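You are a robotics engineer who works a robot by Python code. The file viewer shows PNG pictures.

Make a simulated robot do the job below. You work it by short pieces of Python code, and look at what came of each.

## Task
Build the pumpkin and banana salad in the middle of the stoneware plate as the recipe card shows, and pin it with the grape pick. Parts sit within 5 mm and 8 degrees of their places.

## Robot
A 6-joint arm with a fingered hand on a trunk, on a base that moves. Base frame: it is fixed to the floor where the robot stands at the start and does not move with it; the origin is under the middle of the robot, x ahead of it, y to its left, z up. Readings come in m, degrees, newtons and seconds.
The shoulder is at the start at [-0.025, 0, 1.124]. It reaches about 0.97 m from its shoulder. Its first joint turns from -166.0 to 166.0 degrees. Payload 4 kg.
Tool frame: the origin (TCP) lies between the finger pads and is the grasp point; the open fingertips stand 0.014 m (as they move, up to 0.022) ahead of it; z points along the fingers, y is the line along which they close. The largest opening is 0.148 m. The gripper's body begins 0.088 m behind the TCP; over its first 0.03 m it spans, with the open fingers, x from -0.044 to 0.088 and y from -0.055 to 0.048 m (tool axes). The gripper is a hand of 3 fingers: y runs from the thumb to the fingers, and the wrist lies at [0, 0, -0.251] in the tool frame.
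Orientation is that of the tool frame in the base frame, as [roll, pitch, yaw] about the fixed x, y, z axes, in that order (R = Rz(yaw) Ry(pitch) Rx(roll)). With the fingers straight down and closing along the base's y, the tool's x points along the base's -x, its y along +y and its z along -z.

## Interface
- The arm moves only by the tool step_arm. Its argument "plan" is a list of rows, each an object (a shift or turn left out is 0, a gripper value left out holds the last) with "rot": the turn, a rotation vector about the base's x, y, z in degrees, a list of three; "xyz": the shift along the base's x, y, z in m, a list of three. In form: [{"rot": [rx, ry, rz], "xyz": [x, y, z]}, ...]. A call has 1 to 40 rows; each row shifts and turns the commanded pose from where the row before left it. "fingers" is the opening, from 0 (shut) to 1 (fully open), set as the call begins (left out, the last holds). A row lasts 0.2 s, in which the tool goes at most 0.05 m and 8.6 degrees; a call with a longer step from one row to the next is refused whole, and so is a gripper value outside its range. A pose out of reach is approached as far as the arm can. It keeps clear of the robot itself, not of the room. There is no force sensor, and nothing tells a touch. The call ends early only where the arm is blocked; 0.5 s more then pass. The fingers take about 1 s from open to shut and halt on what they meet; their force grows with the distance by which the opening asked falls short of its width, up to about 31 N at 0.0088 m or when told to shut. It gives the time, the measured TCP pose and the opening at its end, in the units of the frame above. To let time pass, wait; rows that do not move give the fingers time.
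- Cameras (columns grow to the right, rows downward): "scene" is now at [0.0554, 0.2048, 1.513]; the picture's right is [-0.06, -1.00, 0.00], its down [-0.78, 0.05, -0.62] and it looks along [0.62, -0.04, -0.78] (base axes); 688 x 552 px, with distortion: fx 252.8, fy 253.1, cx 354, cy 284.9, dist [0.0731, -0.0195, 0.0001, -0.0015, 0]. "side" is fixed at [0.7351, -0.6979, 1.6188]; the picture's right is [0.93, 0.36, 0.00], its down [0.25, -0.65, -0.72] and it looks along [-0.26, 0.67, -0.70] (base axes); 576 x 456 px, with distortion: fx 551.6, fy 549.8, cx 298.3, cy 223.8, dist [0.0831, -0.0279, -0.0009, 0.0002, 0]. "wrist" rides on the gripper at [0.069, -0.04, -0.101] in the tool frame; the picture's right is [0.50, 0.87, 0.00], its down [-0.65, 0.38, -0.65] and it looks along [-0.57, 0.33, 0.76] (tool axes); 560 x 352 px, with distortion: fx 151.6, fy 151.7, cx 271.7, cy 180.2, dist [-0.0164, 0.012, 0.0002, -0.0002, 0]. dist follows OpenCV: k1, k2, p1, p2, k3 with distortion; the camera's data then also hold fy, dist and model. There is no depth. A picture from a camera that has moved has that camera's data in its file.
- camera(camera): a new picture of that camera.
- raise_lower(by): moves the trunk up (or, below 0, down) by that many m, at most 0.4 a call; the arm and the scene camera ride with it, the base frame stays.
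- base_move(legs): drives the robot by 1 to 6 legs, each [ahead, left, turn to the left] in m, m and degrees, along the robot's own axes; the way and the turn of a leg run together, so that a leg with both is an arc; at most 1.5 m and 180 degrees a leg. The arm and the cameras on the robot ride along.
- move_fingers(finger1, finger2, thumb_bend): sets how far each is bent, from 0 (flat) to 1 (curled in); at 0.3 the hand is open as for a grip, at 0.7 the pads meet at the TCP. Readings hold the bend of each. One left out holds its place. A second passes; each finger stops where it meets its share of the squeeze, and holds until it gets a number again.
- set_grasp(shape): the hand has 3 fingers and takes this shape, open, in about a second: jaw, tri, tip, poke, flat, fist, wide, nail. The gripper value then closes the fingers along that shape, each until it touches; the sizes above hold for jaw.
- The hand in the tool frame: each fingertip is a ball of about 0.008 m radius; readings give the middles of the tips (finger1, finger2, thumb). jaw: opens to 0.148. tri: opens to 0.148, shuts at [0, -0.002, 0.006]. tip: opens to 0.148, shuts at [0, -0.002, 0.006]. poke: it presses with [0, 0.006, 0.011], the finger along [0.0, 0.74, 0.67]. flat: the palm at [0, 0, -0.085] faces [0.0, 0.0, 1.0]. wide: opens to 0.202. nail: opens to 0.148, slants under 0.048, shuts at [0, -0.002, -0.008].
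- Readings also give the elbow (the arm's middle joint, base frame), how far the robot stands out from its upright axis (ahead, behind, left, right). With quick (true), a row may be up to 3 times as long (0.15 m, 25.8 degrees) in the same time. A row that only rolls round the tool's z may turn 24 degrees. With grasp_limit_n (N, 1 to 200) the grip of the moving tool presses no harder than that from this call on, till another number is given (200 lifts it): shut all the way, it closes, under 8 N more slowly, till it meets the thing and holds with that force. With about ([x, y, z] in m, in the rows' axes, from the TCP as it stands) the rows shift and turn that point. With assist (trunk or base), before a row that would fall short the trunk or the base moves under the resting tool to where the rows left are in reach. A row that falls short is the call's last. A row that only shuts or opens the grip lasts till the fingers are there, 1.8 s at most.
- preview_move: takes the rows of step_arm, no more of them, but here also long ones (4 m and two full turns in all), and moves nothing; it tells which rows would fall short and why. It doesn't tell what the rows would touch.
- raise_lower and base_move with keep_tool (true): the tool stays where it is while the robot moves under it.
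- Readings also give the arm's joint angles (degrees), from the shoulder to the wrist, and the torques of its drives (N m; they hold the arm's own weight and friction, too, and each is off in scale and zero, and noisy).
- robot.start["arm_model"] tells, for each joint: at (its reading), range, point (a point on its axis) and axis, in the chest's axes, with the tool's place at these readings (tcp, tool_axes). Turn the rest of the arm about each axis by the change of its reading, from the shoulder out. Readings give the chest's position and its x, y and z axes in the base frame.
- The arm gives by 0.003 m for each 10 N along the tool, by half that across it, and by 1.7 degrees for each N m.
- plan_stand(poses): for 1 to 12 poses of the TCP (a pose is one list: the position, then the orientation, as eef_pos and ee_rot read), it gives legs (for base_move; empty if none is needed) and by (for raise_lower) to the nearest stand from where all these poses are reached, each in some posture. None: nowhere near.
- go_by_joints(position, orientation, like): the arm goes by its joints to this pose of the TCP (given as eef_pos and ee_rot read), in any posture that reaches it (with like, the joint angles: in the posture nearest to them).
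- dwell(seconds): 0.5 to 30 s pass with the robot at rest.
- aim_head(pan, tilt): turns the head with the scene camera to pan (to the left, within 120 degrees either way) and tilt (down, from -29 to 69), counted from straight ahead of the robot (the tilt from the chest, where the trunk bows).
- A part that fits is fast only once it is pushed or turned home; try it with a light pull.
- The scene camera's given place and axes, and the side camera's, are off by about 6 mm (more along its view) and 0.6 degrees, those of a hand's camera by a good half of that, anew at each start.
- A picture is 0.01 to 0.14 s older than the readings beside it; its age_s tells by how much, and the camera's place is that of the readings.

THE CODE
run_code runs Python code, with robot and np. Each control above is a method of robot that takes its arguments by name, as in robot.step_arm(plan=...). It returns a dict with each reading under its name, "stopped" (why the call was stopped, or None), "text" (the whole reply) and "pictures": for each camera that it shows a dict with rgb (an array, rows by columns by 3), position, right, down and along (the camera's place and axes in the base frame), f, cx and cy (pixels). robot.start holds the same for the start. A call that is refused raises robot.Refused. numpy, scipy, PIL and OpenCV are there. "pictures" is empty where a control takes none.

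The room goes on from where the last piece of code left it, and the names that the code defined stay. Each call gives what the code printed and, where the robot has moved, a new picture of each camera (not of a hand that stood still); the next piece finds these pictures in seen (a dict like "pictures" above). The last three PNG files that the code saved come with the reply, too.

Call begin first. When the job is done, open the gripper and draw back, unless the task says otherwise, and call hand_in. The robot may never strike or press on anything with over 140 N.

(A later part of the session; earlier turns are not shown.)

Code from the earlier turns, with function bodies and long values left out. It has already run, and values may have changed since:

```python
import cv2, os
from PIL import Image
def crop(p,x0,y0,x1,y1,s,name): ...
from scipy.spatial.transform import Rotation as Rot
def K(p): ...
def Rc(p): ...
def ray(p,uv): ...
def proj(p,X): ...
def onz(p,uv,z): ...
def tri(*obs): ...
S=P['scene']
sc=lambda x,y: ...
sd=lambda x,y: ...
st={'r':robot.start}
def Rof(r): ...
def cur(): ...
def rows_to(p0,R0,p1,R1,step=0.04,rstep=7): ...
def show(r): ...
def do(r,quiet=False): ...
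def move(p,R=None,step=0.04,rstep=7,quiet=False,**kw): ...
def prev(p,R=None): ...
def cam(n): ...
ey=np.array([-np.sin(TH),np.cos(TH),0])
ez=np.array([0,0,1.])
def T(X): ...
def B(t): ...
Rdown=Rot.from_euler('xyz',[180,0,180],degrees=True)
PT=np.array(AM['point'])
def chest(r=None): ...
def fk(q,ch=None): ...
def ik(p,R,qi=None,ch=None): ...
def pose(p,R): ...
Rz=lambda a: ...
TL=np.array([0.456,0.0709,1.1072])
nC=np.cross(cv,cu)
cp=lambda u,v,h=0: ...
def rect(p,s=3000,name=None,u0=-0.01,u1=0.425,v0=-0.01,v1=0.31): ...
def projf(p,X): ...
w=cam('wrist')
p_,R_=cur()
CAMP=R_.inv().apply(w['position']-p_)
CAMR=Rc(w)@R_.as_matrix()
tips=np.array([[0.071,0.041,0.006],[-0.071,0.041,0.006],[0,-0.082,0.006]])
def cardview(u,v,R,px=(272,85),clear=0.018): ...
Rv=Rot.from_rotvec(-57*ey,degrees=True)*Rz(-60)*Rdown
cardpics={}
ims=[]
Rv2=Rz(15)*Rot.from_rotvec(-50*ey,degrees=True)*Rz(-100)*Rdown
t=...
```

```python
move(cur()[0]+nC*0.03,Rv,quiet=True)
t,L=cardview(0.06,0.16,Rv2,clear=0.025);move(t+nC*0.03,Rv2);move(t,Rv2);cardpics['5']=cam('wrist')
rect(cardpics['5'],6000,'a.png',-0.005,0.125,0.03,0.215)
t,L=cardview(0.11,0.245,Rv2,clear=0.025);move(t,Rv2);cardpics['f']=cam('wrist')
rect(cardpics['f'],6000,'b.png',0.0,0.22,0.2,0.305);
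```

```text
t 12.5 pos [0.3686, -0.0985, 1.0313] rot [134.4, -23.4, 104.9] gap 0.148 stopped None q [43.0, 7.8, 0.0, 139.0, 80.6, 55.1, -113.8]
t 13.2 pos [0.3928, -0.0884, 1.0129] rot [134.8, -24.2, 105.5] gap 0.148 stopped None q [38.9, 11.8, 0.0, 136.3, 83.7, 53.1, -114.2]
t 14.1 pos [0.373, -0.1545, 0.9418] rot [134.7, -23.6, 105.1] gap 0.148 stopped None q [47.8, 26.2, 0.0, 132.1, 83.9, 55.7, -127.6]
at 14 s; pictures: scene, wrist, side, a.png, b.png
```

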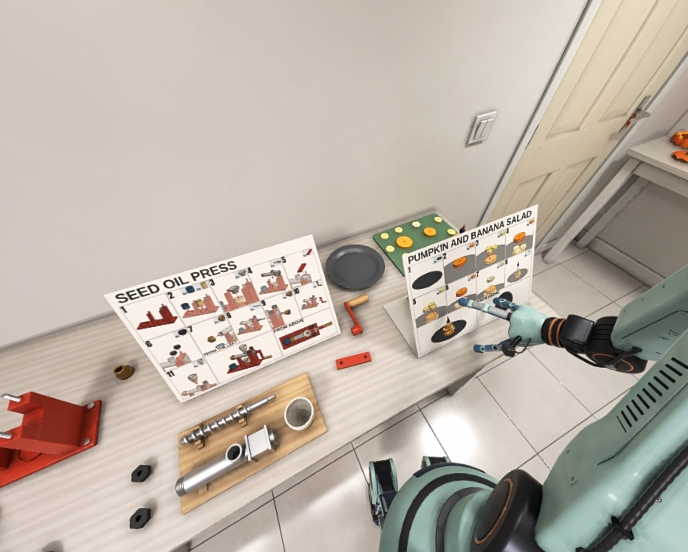

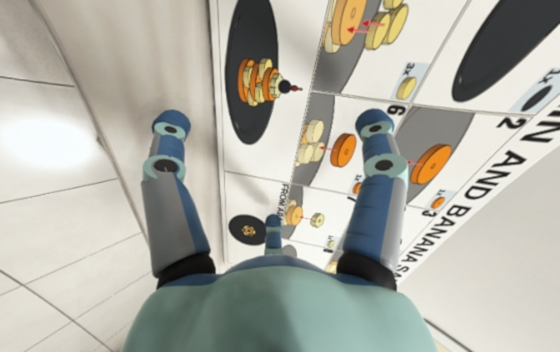

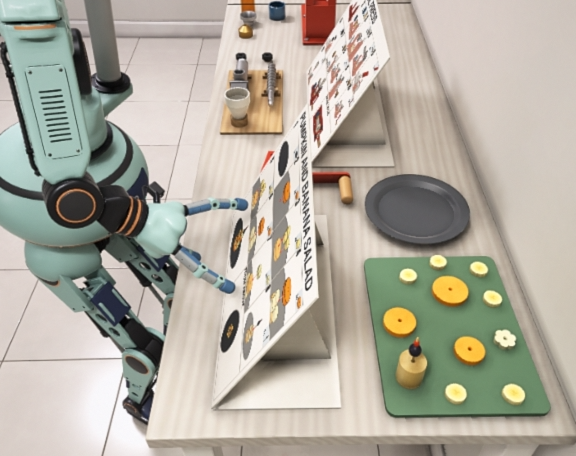

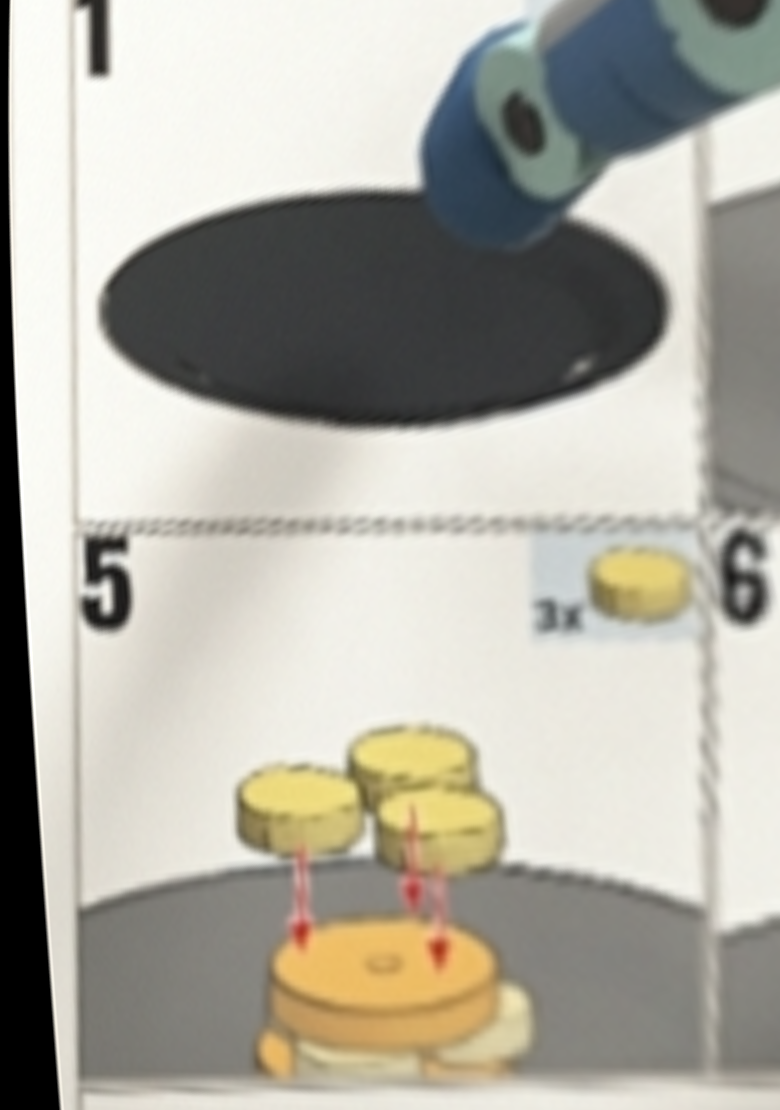

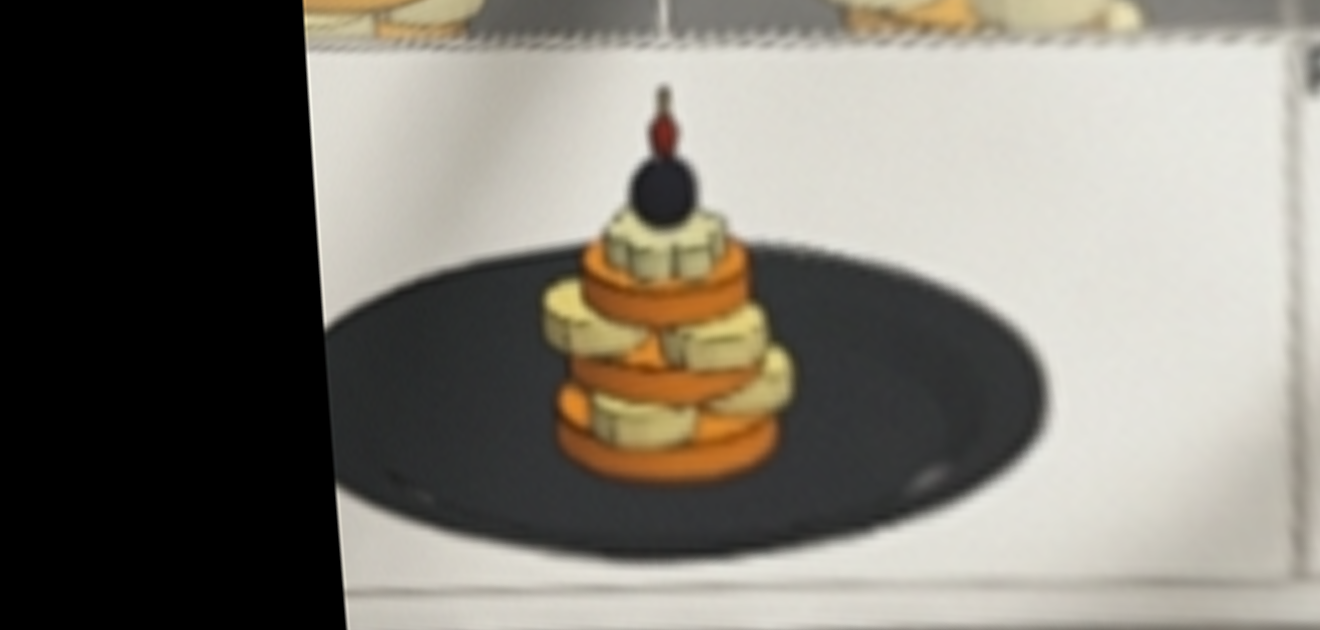

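```python
move(cur()[0]+nC*0.04+ez*0.03,Rv2)
move(np.array([0.30,-0.25,1.15]),Rz(-60)*Rdown)
r=do(robot.base_move(legs=[[-0.25,-0.1,0]]));print(r['text'])
looks=[]
for pan,tilt in [(-50,45),(-110,45)]:
    r=robot.aim_head(pan=pan,tilt=tilt);looks.append(cam('scene'))
Image.fromarray(looks[0]['rgb']).save('a.png')
```

```text
t 15.0 pos [0.3399, -0.1663, 0.992] rot [134.6, -23.9, 104.7] gap 0.148 stopped None q [53.9, 18.0, 0.0, 134.1, 75.0, 59.4, -120.7]
t 17.1 pos [0.2995, -0.248, 1.1492] rot [-180.0, 0.1, 120.3] gap 0.148 stopped None q [41.3, -0.4, 0.0, 106.3, 5.4, 68.3, -73.4]
t 19.3 pos [0.0488, -0.3498, 1.149] rot [179.9, 0.0, 120.3] gap 0.148 stopped None q [41.4, -0.4, 0.0, 106.3, 5.5, 68.4, -73.4]
clock: 19.3
eef_pos: [0.0488, -0.3498, 1.149]
ee_rot: [179.9, 0.0, 120.3]
finger_gap: 0.148
shape: jaw
bend: [0.3, 0.3, 0.3]
fingertips: [[0.0714, 0.0413, 0.006], [-0.0707, 0.0408, 0.0067], [0.0001, -0.0817, 0.0053]]
joint angles: [41.4, -0.4, 0.0, 106.3, 5.5, 68.4, -73.4]
joint torques: [-0.24, -11.86, 0.26, -7.26, 0.13, 0.17, -0.03]
elbow: [-0.2015, -0.1218, 1.4919]
trunk travel left (down, up): [-0.274, 0.043]
robot x, y, heading: [-0.2494, -0.0969, 0.1]
stands out: [0.382, 0.279, 0.339, 0.305]
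chest position: [-0.3063, -0.0998, 1.1283]
chest axes: [[0.9911, 0.0, -0.1329], [0.0, 1.0, 0.0001], [0.1329, -0.0001, 0.9911]]
head pan, tilt: [-3.6, 51.6]
at 23 s; pictures: scene, wrist, side, a.png
```

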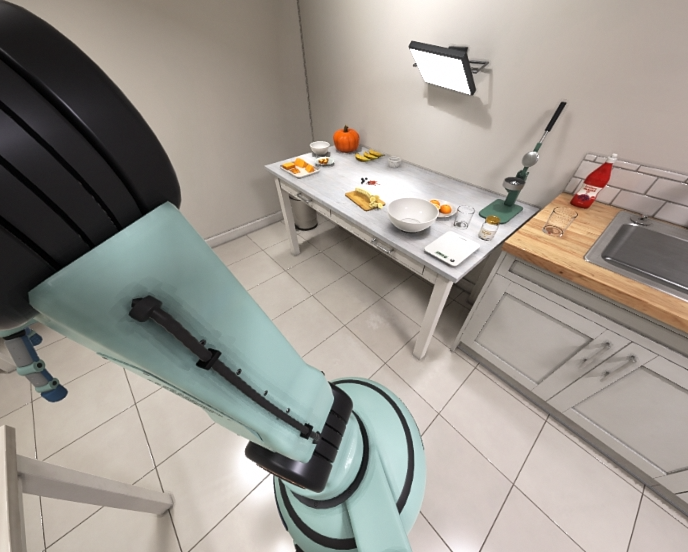

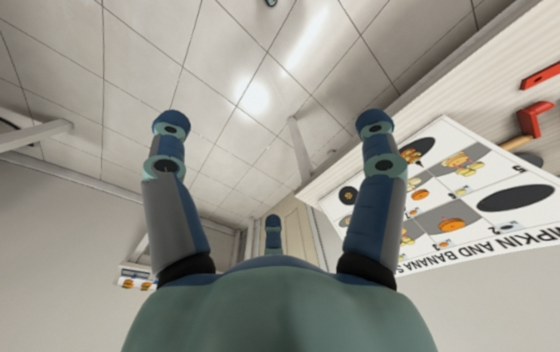

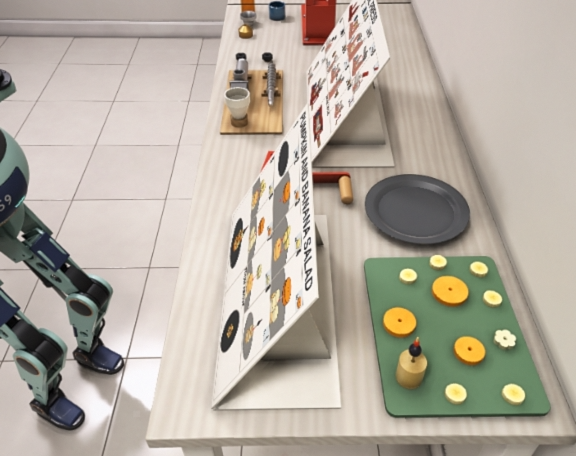

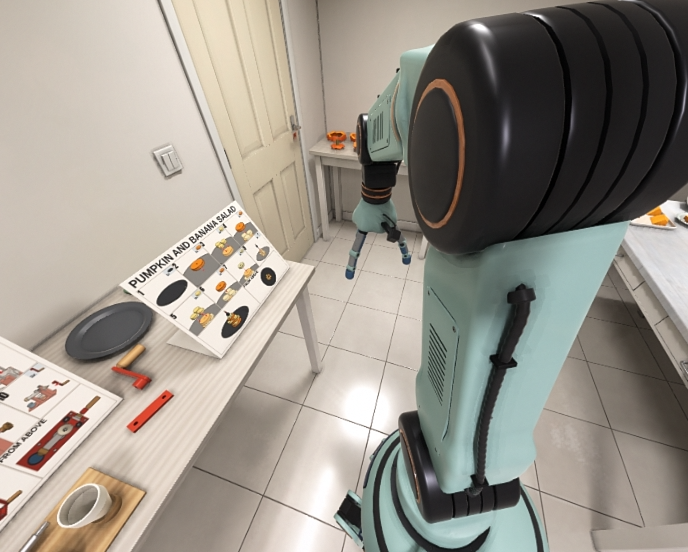

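```python
L0,L1=looks
for n,uv in [('table leg',(317,372)),('far table leg',(327,238)),('far table leg2',(421,258)),('door bottom',(314,243))]: print(n,T(onz(L0,uv,0)))
for n,uv in [('back table leg',(420,357)),('back leg 2',(295,254)),('counter',(452,349)),('counter2',(680,520))]: print(n,T(onz(L1,uv,0)))
r=do(robot.aim_head(pan=0,tilt=45),True)
def trunkinfo(r):
    c,Cm=chest(r); sh=Cm@PT[1]+c
    b=np.array(r['robot x, y, heading'])
    print('travel',r['trunk travel left (down, up)'],'pitch',round(np.degrees(np.arctan2(Cm[2,0],np.hypot(Cm[0,0],Cm[1,0]))),1),'shoulder',sh-np.r_[b[:2],0],'stands',r['stands out'],'base',b,'eef',r['eef_pos'],r['stopped'])
trunkinfo(r)
for by in [-0.09,-0.09,-0.09]:
    r=do(robot.raise_lower(by=by),True);trunkinfo(r)
```

```text
table leg [ 0.2654 -0.5199  0.    ]
far table leg [ 0.7692 -1.8966  0.    ]
far table leg2 [-0.205  -1.8696  0.    ]
door bottom [ 0.8606 -1.7732  0.    ]
back table leg [-1.1705 -0.2086  0.    ]
back leg 2 [-1.1492 -1.6918  0.    ]
counter [-1.3792 -0.1043  0.    ]
counter2 [-1.3893  0.9935  0.    ]
travel [-0.274, 0.043] pitch -7.7 shoulder [-0.0268 -0.0028  1.1243] stands [0.382, 0.279, 0.335, 0.305] base [-0.2497 -0.0971  0.1   ] eef [0.0489, -0.3498, 1.149] None
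travel [-0.184, 0.133] pitch -10.6 shoulder [-0.0388 -0.0031  1.0335] stands [0.382, 0.312, 0.335, 0.305] base [-0.2497 -0.0971  0.1   ] eef [0.0487, -0.35, 1.0607] None
travel [-0.094, 0.223] pitch -12.6 shoulder [-0.0316 -0.0031  0.9435] stands [0.382, 0.317, 0.335, 0.305] base [-0.2498 -0.0971  0.1   ] eef [0.0473, -0.3501, 0.9706] None
travel [-0.004, 0.313] pitch -14.0 shoulder [-0.0126 -0.0031  0.8512] stands [0.382, 0.307, 0.335, 0.305] base [-0.2498 -0.0971  0.1   ] eef [0.0485, -0.3491, 0.8804] None
at 30 s; pictures: scene, wrist, side
```

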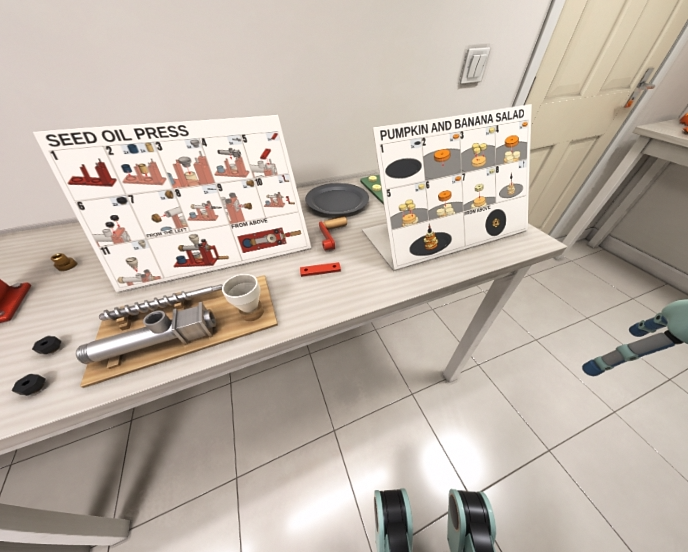

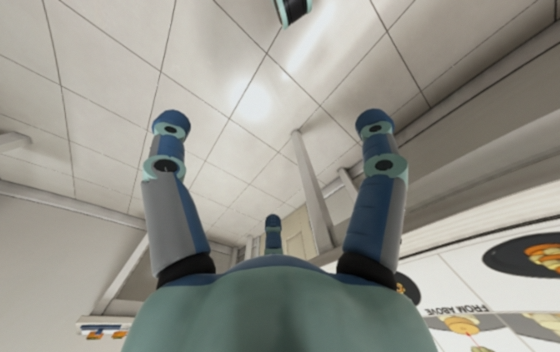

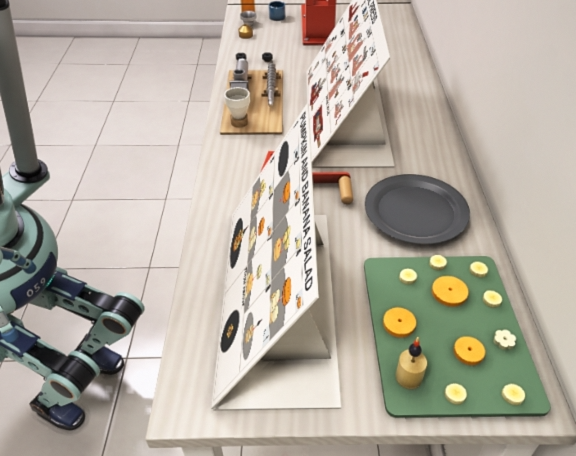

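```python
r=do(robot.raise_lower(by=0.29),True);trunkinfo(r)
b=np.array(r['robot x, y, heading'])
move(np.array([b[0]+0.30,b[1],1.22]),Rz(0)*Rdown)
def leg_to(tt,head):
    b=np.array(st['r']['robot x, y, heading']);g=B([tt[0],tt[1],0])[:2]-b[:2];h=np.radians(b[2])
    return [float(g[0]*np.cos(h)+g[1]*np.sin(h)),float(-g[0]*np.sin(h)+g[1]*np.cos(h)),float(head+21.8-b[2])]
def baset():
    b=np.array(st['r']['robot x, y, heading']);return T([b[0],b[1],0])[:2],b[2]-21.8
l=leg_to((-0.27,-1.1),-21.7);print(l)
r=do(robot.base_move(legs=[[l[0],l[1],0]]));print(baset())
r=do(robot.base_move(legs=[[0,0,90-baset()[1]]]));print(baset(),r['stands out'])
r=do(robot.aim_head(pan=-45,tilt=50),True)
```

```text
travel [-0.294, 0.023] pitch -6.3 shoulder [-0.0185 -0.0036  1.1443] stands [0.381, 0.263, 0.335, 0.306] base [-0.2503 -0.0976  0.2   ] eef [0.0466, -0.3496, 1.1693] None
t 36.2 pos [0.0514, -0.0982, 1.2202] rot [-179.7, 0.2, -180.0] gap 0.148 stopped None q [-0.7, -15.9, 0.0, 114.2, -0.3, 75.2, -89.3]
[0.4042365212558913, -1.0254210211683452, -0.09999999999999859]
t 45.4 pos [0.4575, -1.1224, 1.2207] rot [179.9, 0.2, 179.9] gap 0.148 stopped None q [-0.3, -15.9, 0.0, 114.2, 0.1, 75.2, -89.6]
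(array([-0.2735, -1.1059]), np.float64(-22.0))
t 50.3 pos [0.0397, -0.8476, 1.2203] rot [179.9, 0.2, -67.7] gap 0.148 stopped None q [-0.3, -15.9, 0.0, 114.2, 0.0, 75.2, -89.5]
(array([-0.2732, -1.1075]), np.float64(90.60000000000001)) [0.385, 0.263, 0.335, 0.26]
at 52 s; pictures: scene, wrist, side
```

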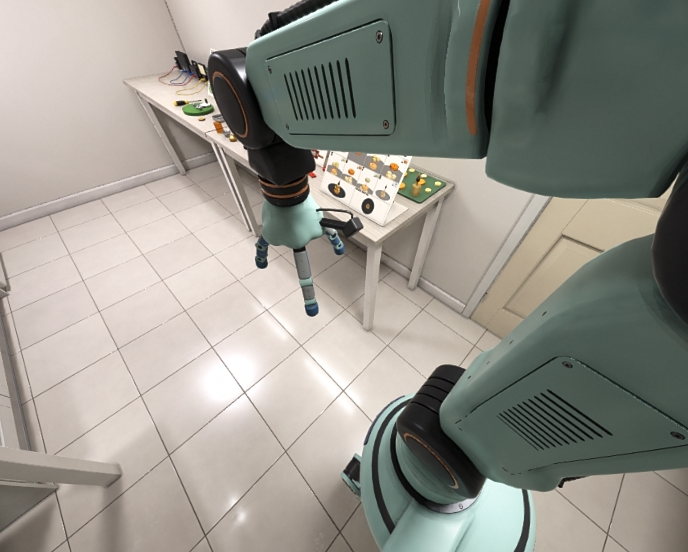

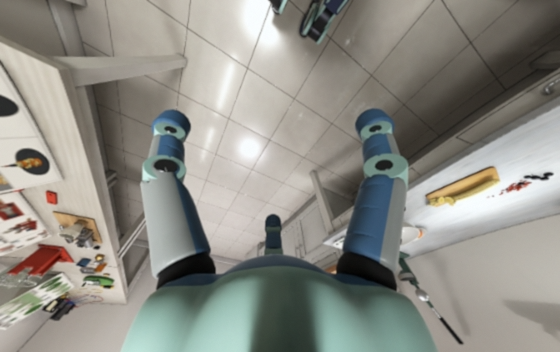

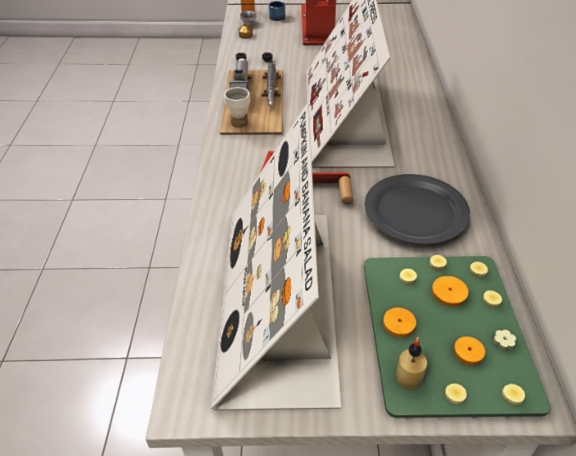

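```python
s=seen['scene']
for n,uv in [('leg1',(367,330)),('leg2',(412,288)),('skirt',(440,300)),('skirt2',(466,317)),('door',(495,335))]: print(n,T(onz(s,uv,0)))
for n,uv in [('c1',(379,241)),('c2',(455,184))]: print(n,T(onz(s,uv,0.85)))
l=leg_to((0.50,-1.05),90);print(l)
r=do(robot.base_move(legs=[[l[0],l[1],0]]));print(baset(),r['stands out'])
r=do(robot.aim_head(pan=-25,tilt=60),True)
```

```text
leg1 [ 0.2597 -0.5056  0.    ]
leg2 [ 0.7813 -0.4942  0.    ]
skirt [ 0.8366 -0.711   0.    ]
skirt2 [ 0.8386 -0.9213  0.    ]
door [ 0.847  -1.1255  0.    ]
c1 [ 0.219  -0.5667  0.85  ]
c2 [ 0.8293 -0.5434  0.85  ]
[0.05078094360746099, -0.7737146166770638, -0.5]
t 59.0 pos [0.7371, -0.5045, 1.2196] rot [179.9, 0.1, -67.5] gap 0.148 stopped None q [-0.3, -15.9, 0.0, 114.2, 0.1, 75.2, -89.6]
(array([ 0.5028, -1.0426]), np.float64(90.8)) [0.385, 0.262, 0.353, 0.26]
at 60 s; pictures: scene, wrist, side
```

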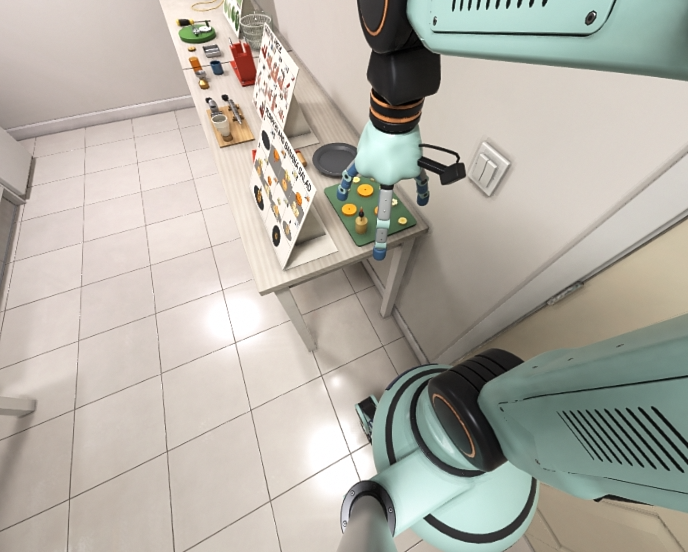

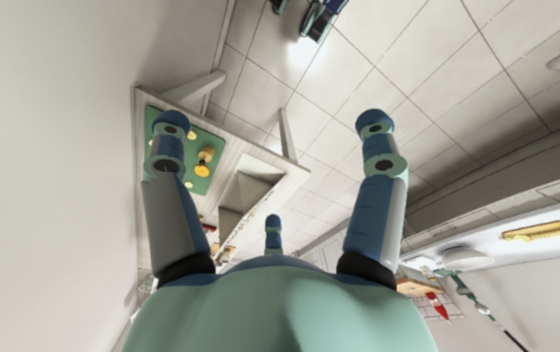

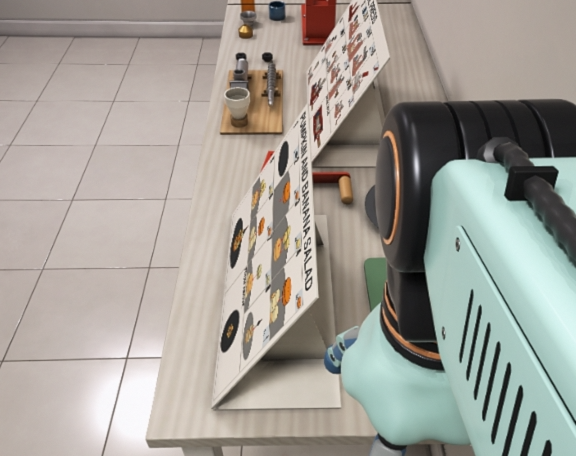

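```python
X,e=tri((S,(483,128)),(seen['scene'],(488,168)));print('switch',T(X),e)
l=leg_to((0.535,-0.80),90);print(l)
r=do(robot.base_move(legs=[l]));print(baset(),r['stands out'])
r=do(robot.aim_head(pan=-35,tilt=62),True)
```

```text
switch [ 0.8214 -0.6516  1.1409] [0.7, 1.1]
[0.24206213296069223, -0.03569883727499182, -0.7999999999999972]
t 62.4 pos [0.6816, -0.2639, 1.2206] rot [179.9, 0.2, -68.3] gap 0.148 stopped None q [-0.3, -15.9, 0.0, 114.2, 0.1, 75.2, -89.6]
(array([ 0.536 , -0.8016]), np.float64(90.10000000000001)) [0.386, 0.262, 0.351, 0.26]
at 63 s; pictures: scene, wrist, side
```

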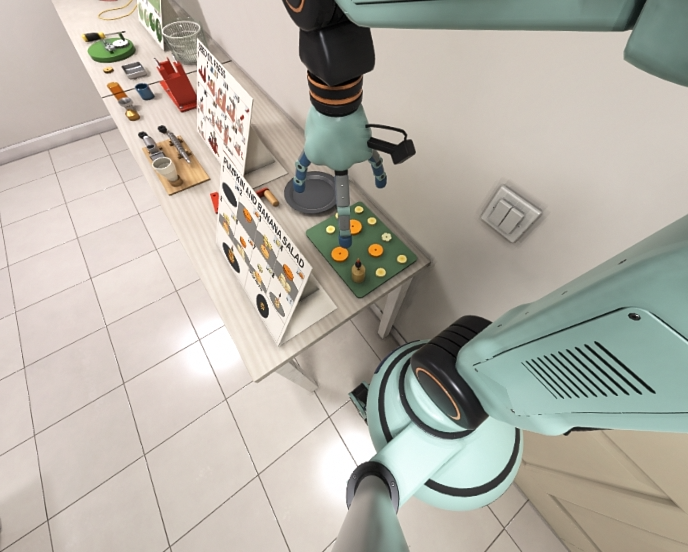

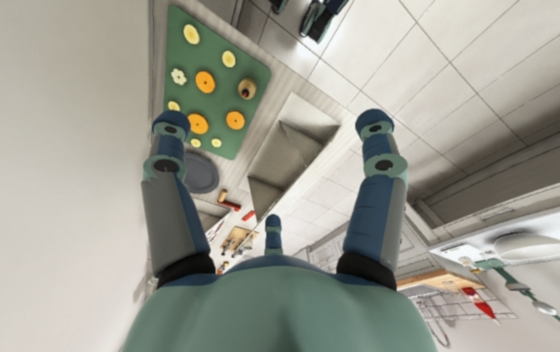

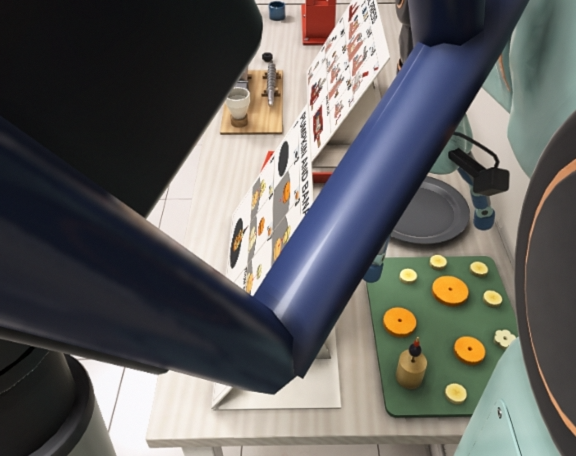

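```python
r=do(robot.base_move(legs=[[0.075,0,0]]));print(baset(),r['stands out'])
def RY(a): return Rz(21.8+a)*Rdown   # tool down, yaw a in table axes (a=0: tool y along +yt, tool x along -xt)
for n,t in [('plate',[0.67,-0.095,0.865]),('plate hi',[0.67,-0.095,1.06]),('far b',[0.75,-0.503,0.865]),('b',[0.665,-0.503,0.865]),('pick',[0.6,-0.473,0.93]),('pick hi',[0.6,-0.473,1.06])]:
    print(n,ik(B(t),RY(0)),ik(B(t),RY(-60)))
s=cam('scene');crop(s,250,150,450,350,5,'a.png')
```

```text
t 65.1 pos [0.6536, -0.1967, 1.2194] rot [179.9, 0.2, -68.3] gap 0.148 stopped None q [-0.3, -15.9, 0.0, 114.2, 0.1, 75.2, -89.6]
(array([ 0.534 , -0.7256]), np.float64(90.10000000000001)) [0.384, 0.263, 0.349, 0.26]
plate (array([ 11.6,  58.2,   0. ,  58.7,   1.5,  56.9, -12.3]), 0.0) (array([11.6, 58.2,  0. , 58.7,  1.5, 56.9, 47.7]), 0.0)
plate hi (array([ 12. ,  45.8,   0. ,  50.1,   1.3,  77.9, -12.1]), 0.0) (array([12. , 45.8,  0. , 50.1,  1.3, 77.9, 47.9]), 0.0)
far b (array([ 41.1,  25.7,   0. , 139. ,  21.5,  11.3, -62. ]), 0.0) (array([ 41.1,  25.7,   0. , 139. ,  21.5,  11.3,  -2.1]), 0.0)
b (array([ 27.7,  22.6,   0. , 147.4,  33.4,   5.3, -60.8]), 0.0) (array([ 27.7,  22.6,   0. , 147.4,  33.5,   5.3,  -0.8]), 0.0)
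pick (array([ 13.3,   9. ,   0. , 146.4,   4.5,  18.5, -17.5]), 0.0) (array([ 13.3,   9. ,   0. , 146.4,   4.5,  18.5,  42.5]), 0.0)
pick hi (array([ 14. , -11.4,   0. , 138.8,   2.1,  46.5, -15.3]), 0.0) (array([ 14. , -11.4,   0. , 138.8,   2.1,  46.5,  44.7]), 0.0)
at 65 s; pictures: scene, wrist, side, a.png
```

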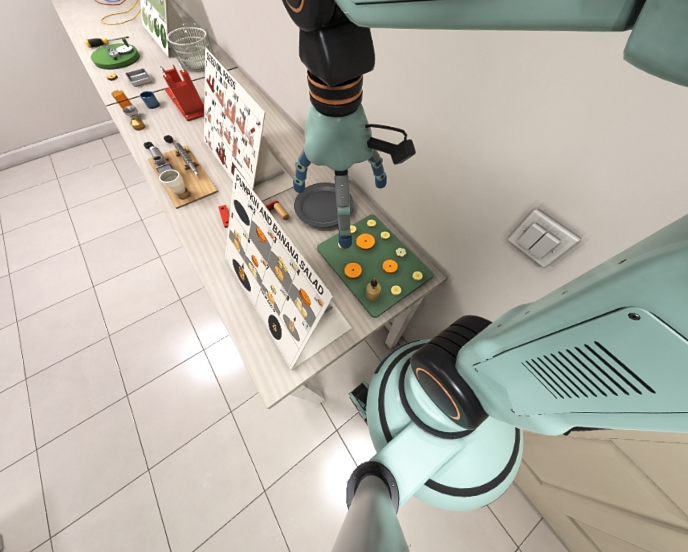

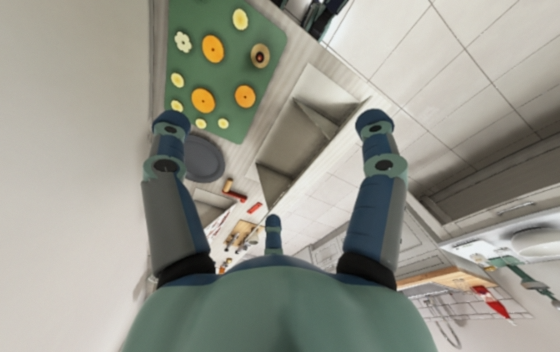

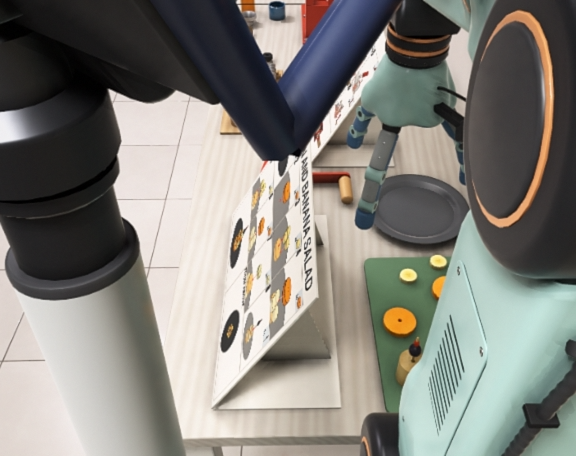

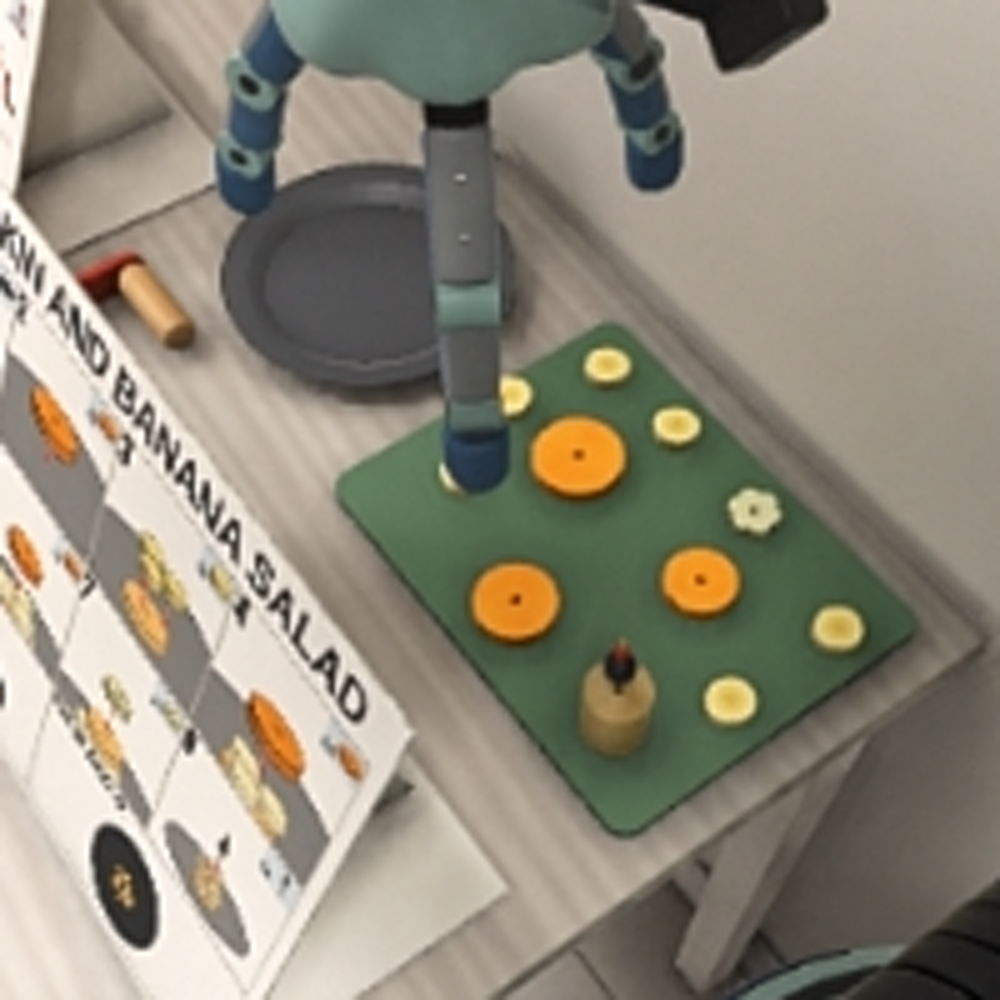

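```python
r=do(robot.base_move(legs=[[-0.022,0,0]]));print(baset(),r['stands out'])
def fing(v,**kw):
    r=do(robot.step_arm(plan=[{}],fingers=v,**kw),True);return r
def tipinfo(r=None):
    r=r or st['r'];t=np.array(r['fingertips']);print('gap',r['finger_gap'],'bend',r['bend'],'tips',t.tolist(),'rad',np.hypot(t[:,0],t[:,1]))
ims=[];ims2=[]
for shape,vals in [('tri',[0.35,0.2]),('nail',[0.35,0.2])]:
    r=do(robot.set_grasp(shape=shape),True)
    for v in vals:
        r=fing(v);print(shape,v);tipinfo()
        s=cam('scene');ims.append(cv2.resize(s['rgb'][100:250,290:400],None,fx=4,fy=4,interpolation=cv2.INTER_CUBIC))
        w=cam('wrist');ims2.append(cv2.resize(w['rgb'][100:300,150:400],None,fx=2.5,fy=2.5,interpolation=cv2.INTER_CUBIC))
Image.fromarray(np.hstack(ims)).save('a.png')
Image.fromarray(np.vstack([np.hstack(ims2[:2]),np.hstack(ims2[2:])])).save('b.png')
```

```text
t 66.5 pos [0.6613, -0.2143, 1.2198] rot [179.9, 0.2, -68.3] gap 0.148 stopped None q [-0.3, -15.9, 0.0, 114.2, 0.1, 75.2, -89.6]
(array([ 0.5349, -0.7499]), np.float64(89.9)) [0.386, 0.262, 0.349, 0.26]
tri 0.35
gap 0.0508 bend [0.56, 0.56, 0.56] tips [[0.0293, 0.0174, 0.0057], [-0.0294, 0.0166, 0.0056], [0.0, -0.0348, 0.0058]] rad [0.0341 0.0338 0.0348]
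tri 0.2
gap 0.0306 bend [0.64, 0.64, 0.61] tips [[0.0175, 0.0104, 0.005], [-0.0177, 0.0101, 0.0057], [-0.0005, -0.0221, 0.0051]] rad [0.0204 0.0204 0.0221]
nail 0.35
gap 0.0517 bend [0.59, 0.59, 0.48] tips [[0.0287, 0.017, -0.0059], [-0.0286, 0.0177, -0.0058], [-0.0007, -0.0332, -0.0054]] rad [0.0334 0.0336 0.0332]
nail 0.2
gap 0.0276 bend [0.67, 0.67, 0.55] tips [[0.0189, 0.0108, -0.0082], [-0.02, 0.0108, -0.0085], [0.0005, -0.0219, -0.0078]] rad [0.0218 0.0227 0.0219]
at 76 s; pictures: scene, wrist, side, a.png, b.png
```

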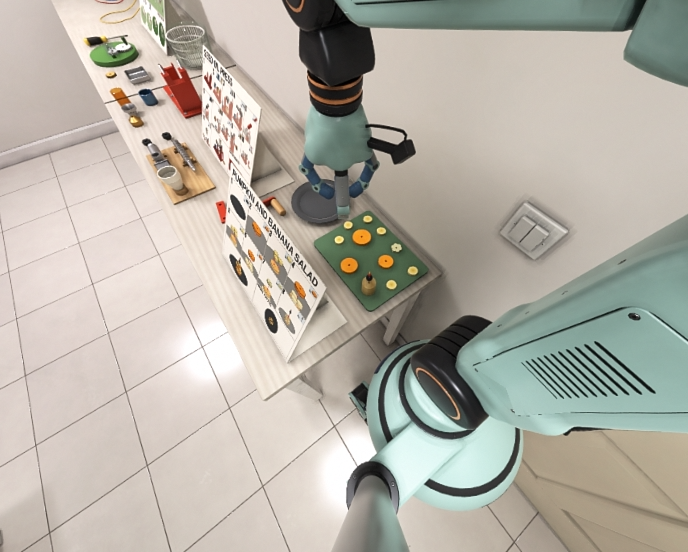

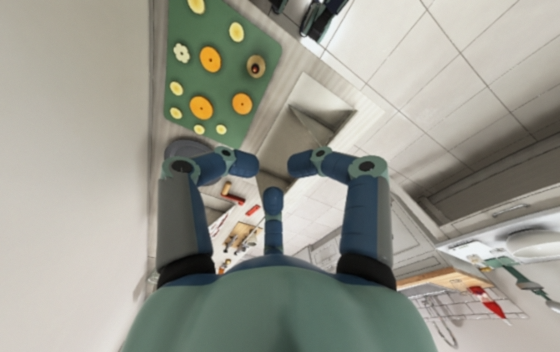

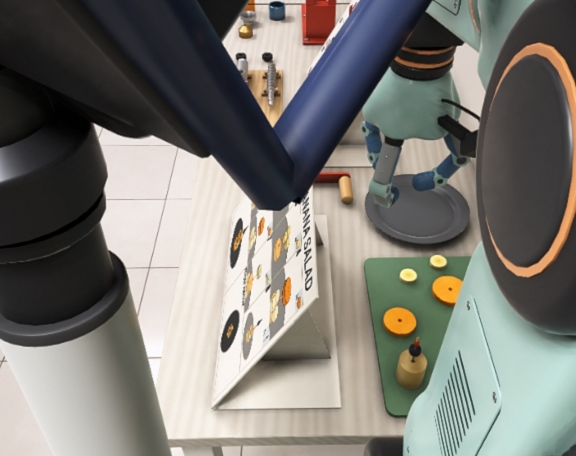

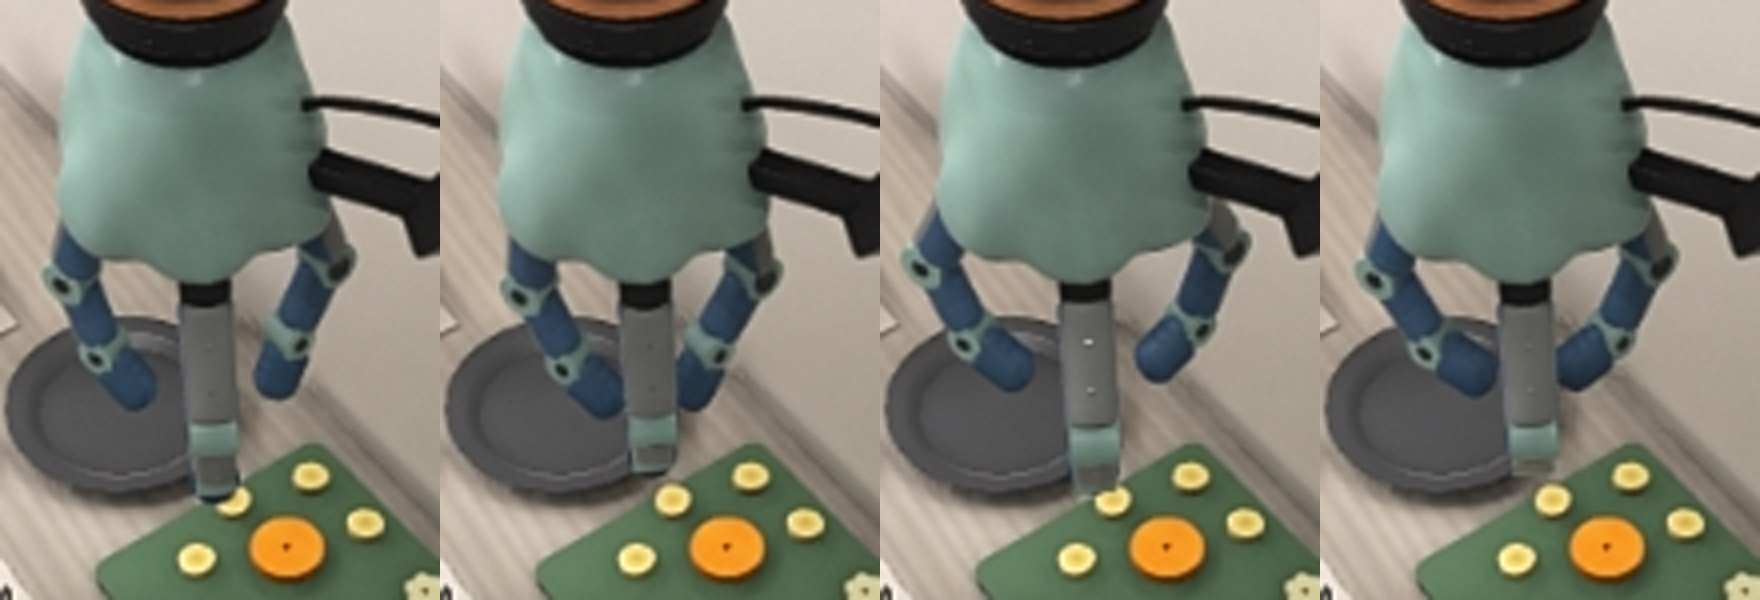

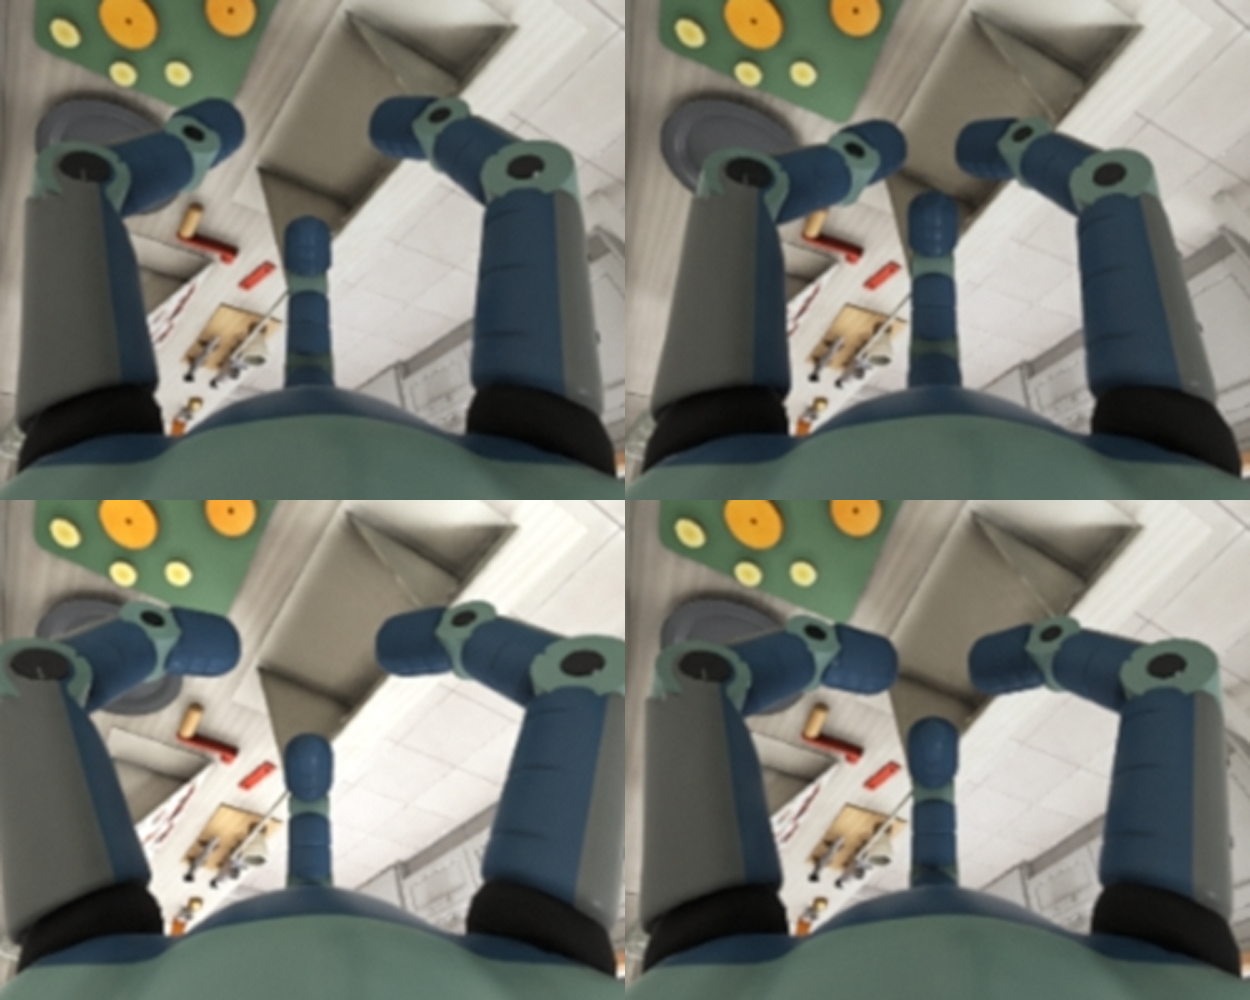

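```python
r=do(robot.set_grasp(shape='tri'),True);fing(0.8)
def tp(): return T(cur()[0])
def mv(t,a=None,**kw):
    R=None if a is None else (a if isinstance(a,Rot) else RY(a))
    return move(B(t),R,**kw)
data=[]
def snap(tag=''):
    r=robot.camera(camera='wrist');w=dict(r['pictures']['wrist']);w['tag']=tag;w['r']={k:v for k,v in st['r'].items() if k!='pictures'}
    data.append(w);return w
r=robot.camera(camera='wrist');print(r.keys(),r['text'])
mv([0.65,-0.38,1.2],60)
mv([0.66,-0.35,1.03],40)
w=snap();p_,R_=cur();print(R_.inv().apply(w['position']-p_))
```

```text
dict_keys(['stopped', 'text', 'taken', 'pictures']) taken
t 79.6 pos [0.7446, -0.1133, 1.1989] rot [179.8, -0.2, -98.3] gap 0.1173 stopped None q [18.1, -2.7, 0.0, 104.0, 2.3, 72.8, -78.5]
t 81.1 pos [0.7423, -0.0805, 1.0326] rot [180.0, 0.3, -118.0] gap 0.1173 stopped None q [17.1, 12.3, 0.0, 114.4, 2.3, 47.1, -58.7]
[ 0.0682 -0.0398 -0.0995]
at 81 s; pictures: scene, wrist, side
```

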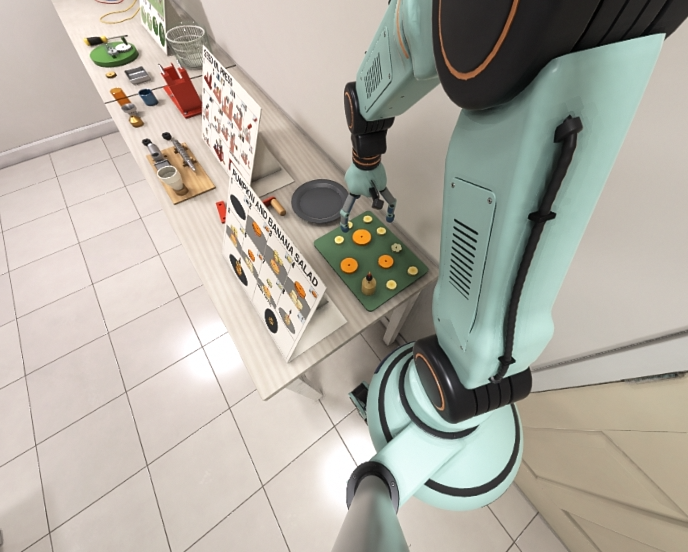

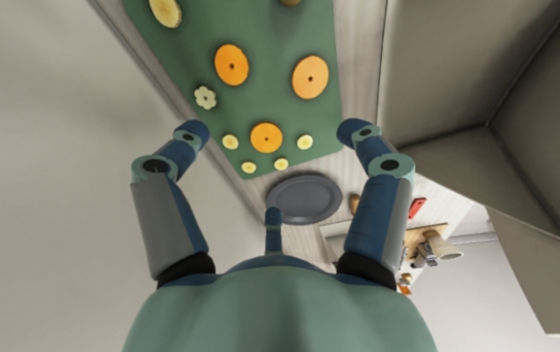

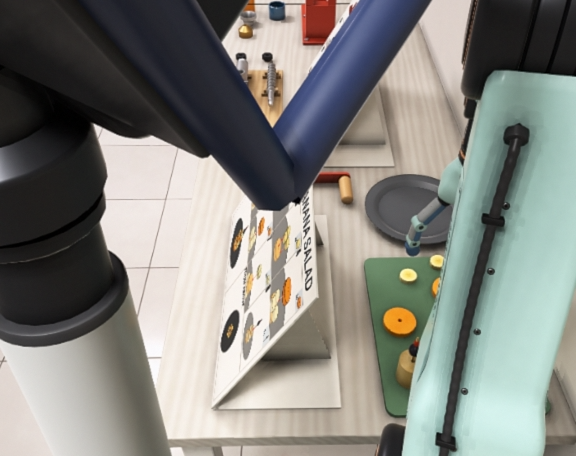

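```python
cmd={'p':cur()[0].copy(),'R':cur()[1]}
log=[]
def go(t,a=None,step=0.04,rstep=7,quiet=False,**kw):
    p=B(t);R=cmd['R'] if a is None else (a if isinstance(a,Rot) else RY(a))
    rows=rows_to(cmd['p'],cmd['R'],p,R,step,rstep)
    while rows:
        r=do(robot.step_arm(plan=rows[:40],**kw),True);rows=rows[40:]
        if r['stopped'] or 'short' in r['text']:
            print('!!!',r['text']);cmd['p'],cmd['R']=cur();raise RuntimeError('stopped')
    cmd['p']=np.array(p);cmd['R']=R
    e=T(cur()[0]-p)*1000;er=T((cur()[1]*R.inv()).as_rotvec(degrees=True))
    log.append((np.array(t),e,er))
    if not quiet: print('t',r['clock'],'cmd',np.round(t,4),'err mm',np.round(e,1),'deg',np.round(er,2),'q',r['joint angles'],'gap',r['finger_gap'])
    return r
def ct(): return T(cmd['p'])
def snap(tag=''):
    r=robot.camera(camera='wrist');w=dict(r['pictures']['wrist']);w['tag']=tag;w['r']={k:v for k,v in st['r'].items() if k!='pictures'}
    w['cp']=cmd['p'].copy();w['cR']=cmd['R']
    data.append(w);return w
data=[]
views=[([0.66,-0.35,1.0],40),([0.66,-0.42,1.0],40),([0.66,-0.42,1.0],0),([0.66,-0.38,1.0],-40),([0.66,-0.35,1.0],-90),([0.66,-0.35,1.0],-130),
([0.67,-0.33,0.94],-130),([0.67,-0.33,0.94],-90),([0.67,-0.33,0.94],-40),([0.67,-0.33,0.94],10),([0.67,-0.33,0.94],60),([0.66,-0.33,0.94],110)]
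for t,a in views:
    go(t,a);w=snap('survey');print('   cam',cmd['R'].inv().apply(w['position']-cmd['p']))
def sheet(ws,name,nc=3):
    ims=[w['rgb'] if isinstance(w,dict) else w for w in ws]
    while len(ims)%nc: ims.append(np.zeros_like(ims[0]))
    Image.fromarray(np.vstack([np.hstack(ims[i:i+nc]) for i in range(0,len(ims),nc)])).save(name)
sheet(data,'a.png')
```

```text
t 81.8 cmd [ 0.66 -0.35  1.  ] err mm [-0.2  0.3 -0.2] deg [ 0.05 -0.22  0.2 ] q [17.1, 15.5, 0.0, 116.0, 2.5, 42.4, -58.9] gap 0.1173
   cam [ 0.0683 -0.0399 -0.099 ]
t 82.6 cmd [ 0.66 -0.42  1.  ] err mm [ 0.6  1.  -0.5] deg [ 0.22  0.05 -0.3 ] q [20.6, 8.0, 0.0, 128.2, 3.6, 37.8, -63.2] gap 0.1173
   cam [ 0.0673 -0.0394 -0.0981]
t 84.2 cmd [ 0.66 -0.42  1.  ] err mm [ 0.6  0.8 -0.2] deg [-0.2  0.1 -0.4] q [20.6, 8.1, 0.0, 128.1, 3.5, 38.3, -22.8] gap 0.1173
   cam [ 0.0678 -0.038  -0.0996]
t 85.7 cmd [ 0.66 -0.38  1.  ] err mm [ 2.1  0.5 -1.5] deg [-0.36  0.04 -0.2 ] q [18.5, 12.6, 0.0, 120.9, 2.9, 40.8, 19.5] gap 0.1173
   cam [ 0.0674 -0.037  -0.0982]
t 87.7 cmd [ 0.66 -0.35  1.  ] err mm [ 1.3  2.8 -1.2] deg [-0.1  0.4 -0.4] q [17.4, 15.9, 0.0, 115.5, 3.1, 42.7, 70.7] gap 0.1173
   cam [ 0.0706 -0.0371 -0.0986]
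t 89.3 cmd [ 0.66 -0.35  1.  ] err mm [ 1.8  0.2 -2.5] deg [ 0.05  0.22 -0.4 ] q [17.4, 15.8, 0.0, 115.8, 3.3, 42.4, 110.6] gap 0.1173
   cam [ 0.0706 -0.0385 -0.0983]
t 90.1 cmd [ 0.67 -0.33  0.94] err mm [ 0.6  1.1 -2.3] deg [ 0.05  0.22 -0.3 ] q [17.7, 24.8, 0.0, 113.5, 3.8, 35.8, 109.6] gap 0.1173
   cam [ 0.0694 -0.0381 -0.0979]
t 91.6 cmd [ 0.67 -0.33  0.94] err mm [-0.5  0.1 -1.2] deg [0.1 0.2 0.1] q [17.5, 24.8, 0.0, 113.4, 3.5, 36.0, 69.7] gap 0.1173
   cam [ 0.0687 -0.0387 -0.0988]
t 93.5 cmd [ 0.67 -0.33  0.94] err mm [ 0.7  1.5 -0.4] deg [-0.08  0.06  0.  ] q [17.5, 24.8, 0.0, 113.3, 3.3, 36.1, 20.0] gap 0.1173
   cam [ 0.0687 -0.0383 -0.0995]
t 95.5 cmd [ 0.67 -0.33  0.94] err mm [ 0.7  1.6 -0.8] deg [ 0.1   0.02 -0.1 ] q [17.5, 24.8, 0.0, 113.3, 3.3, 36.0, -29.9] gap 0.1173
   cam [ 0.067  -0.0381 -0.099 ]
t 97.4 cmd [ 0.67 -0.33  0.94] err mm [ 0.7  1.5 -0.8] deg [ 0.1   0.17 -0.2 ] q [17.5, 24.8, 0.0, 113.3, 3.4, 36.1, -79.9] gap 0.1173
   cam [ 0.0683 -0.0408 -0.0987]
t 99.3 cmd [ 0.66 -0.33  0.94] err mm [-0.4 -0.1  0.2] deg [-0.13  0.06 -0.2 ] q [16.2, 24.4, 0.0, 114.0, 3.0, 35.7, -128.3] gap 0.1173
   cam [ 0.0686 -0.04   -0.0992]
at 99 s; pictures: scene, wrist, side, a.png
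```

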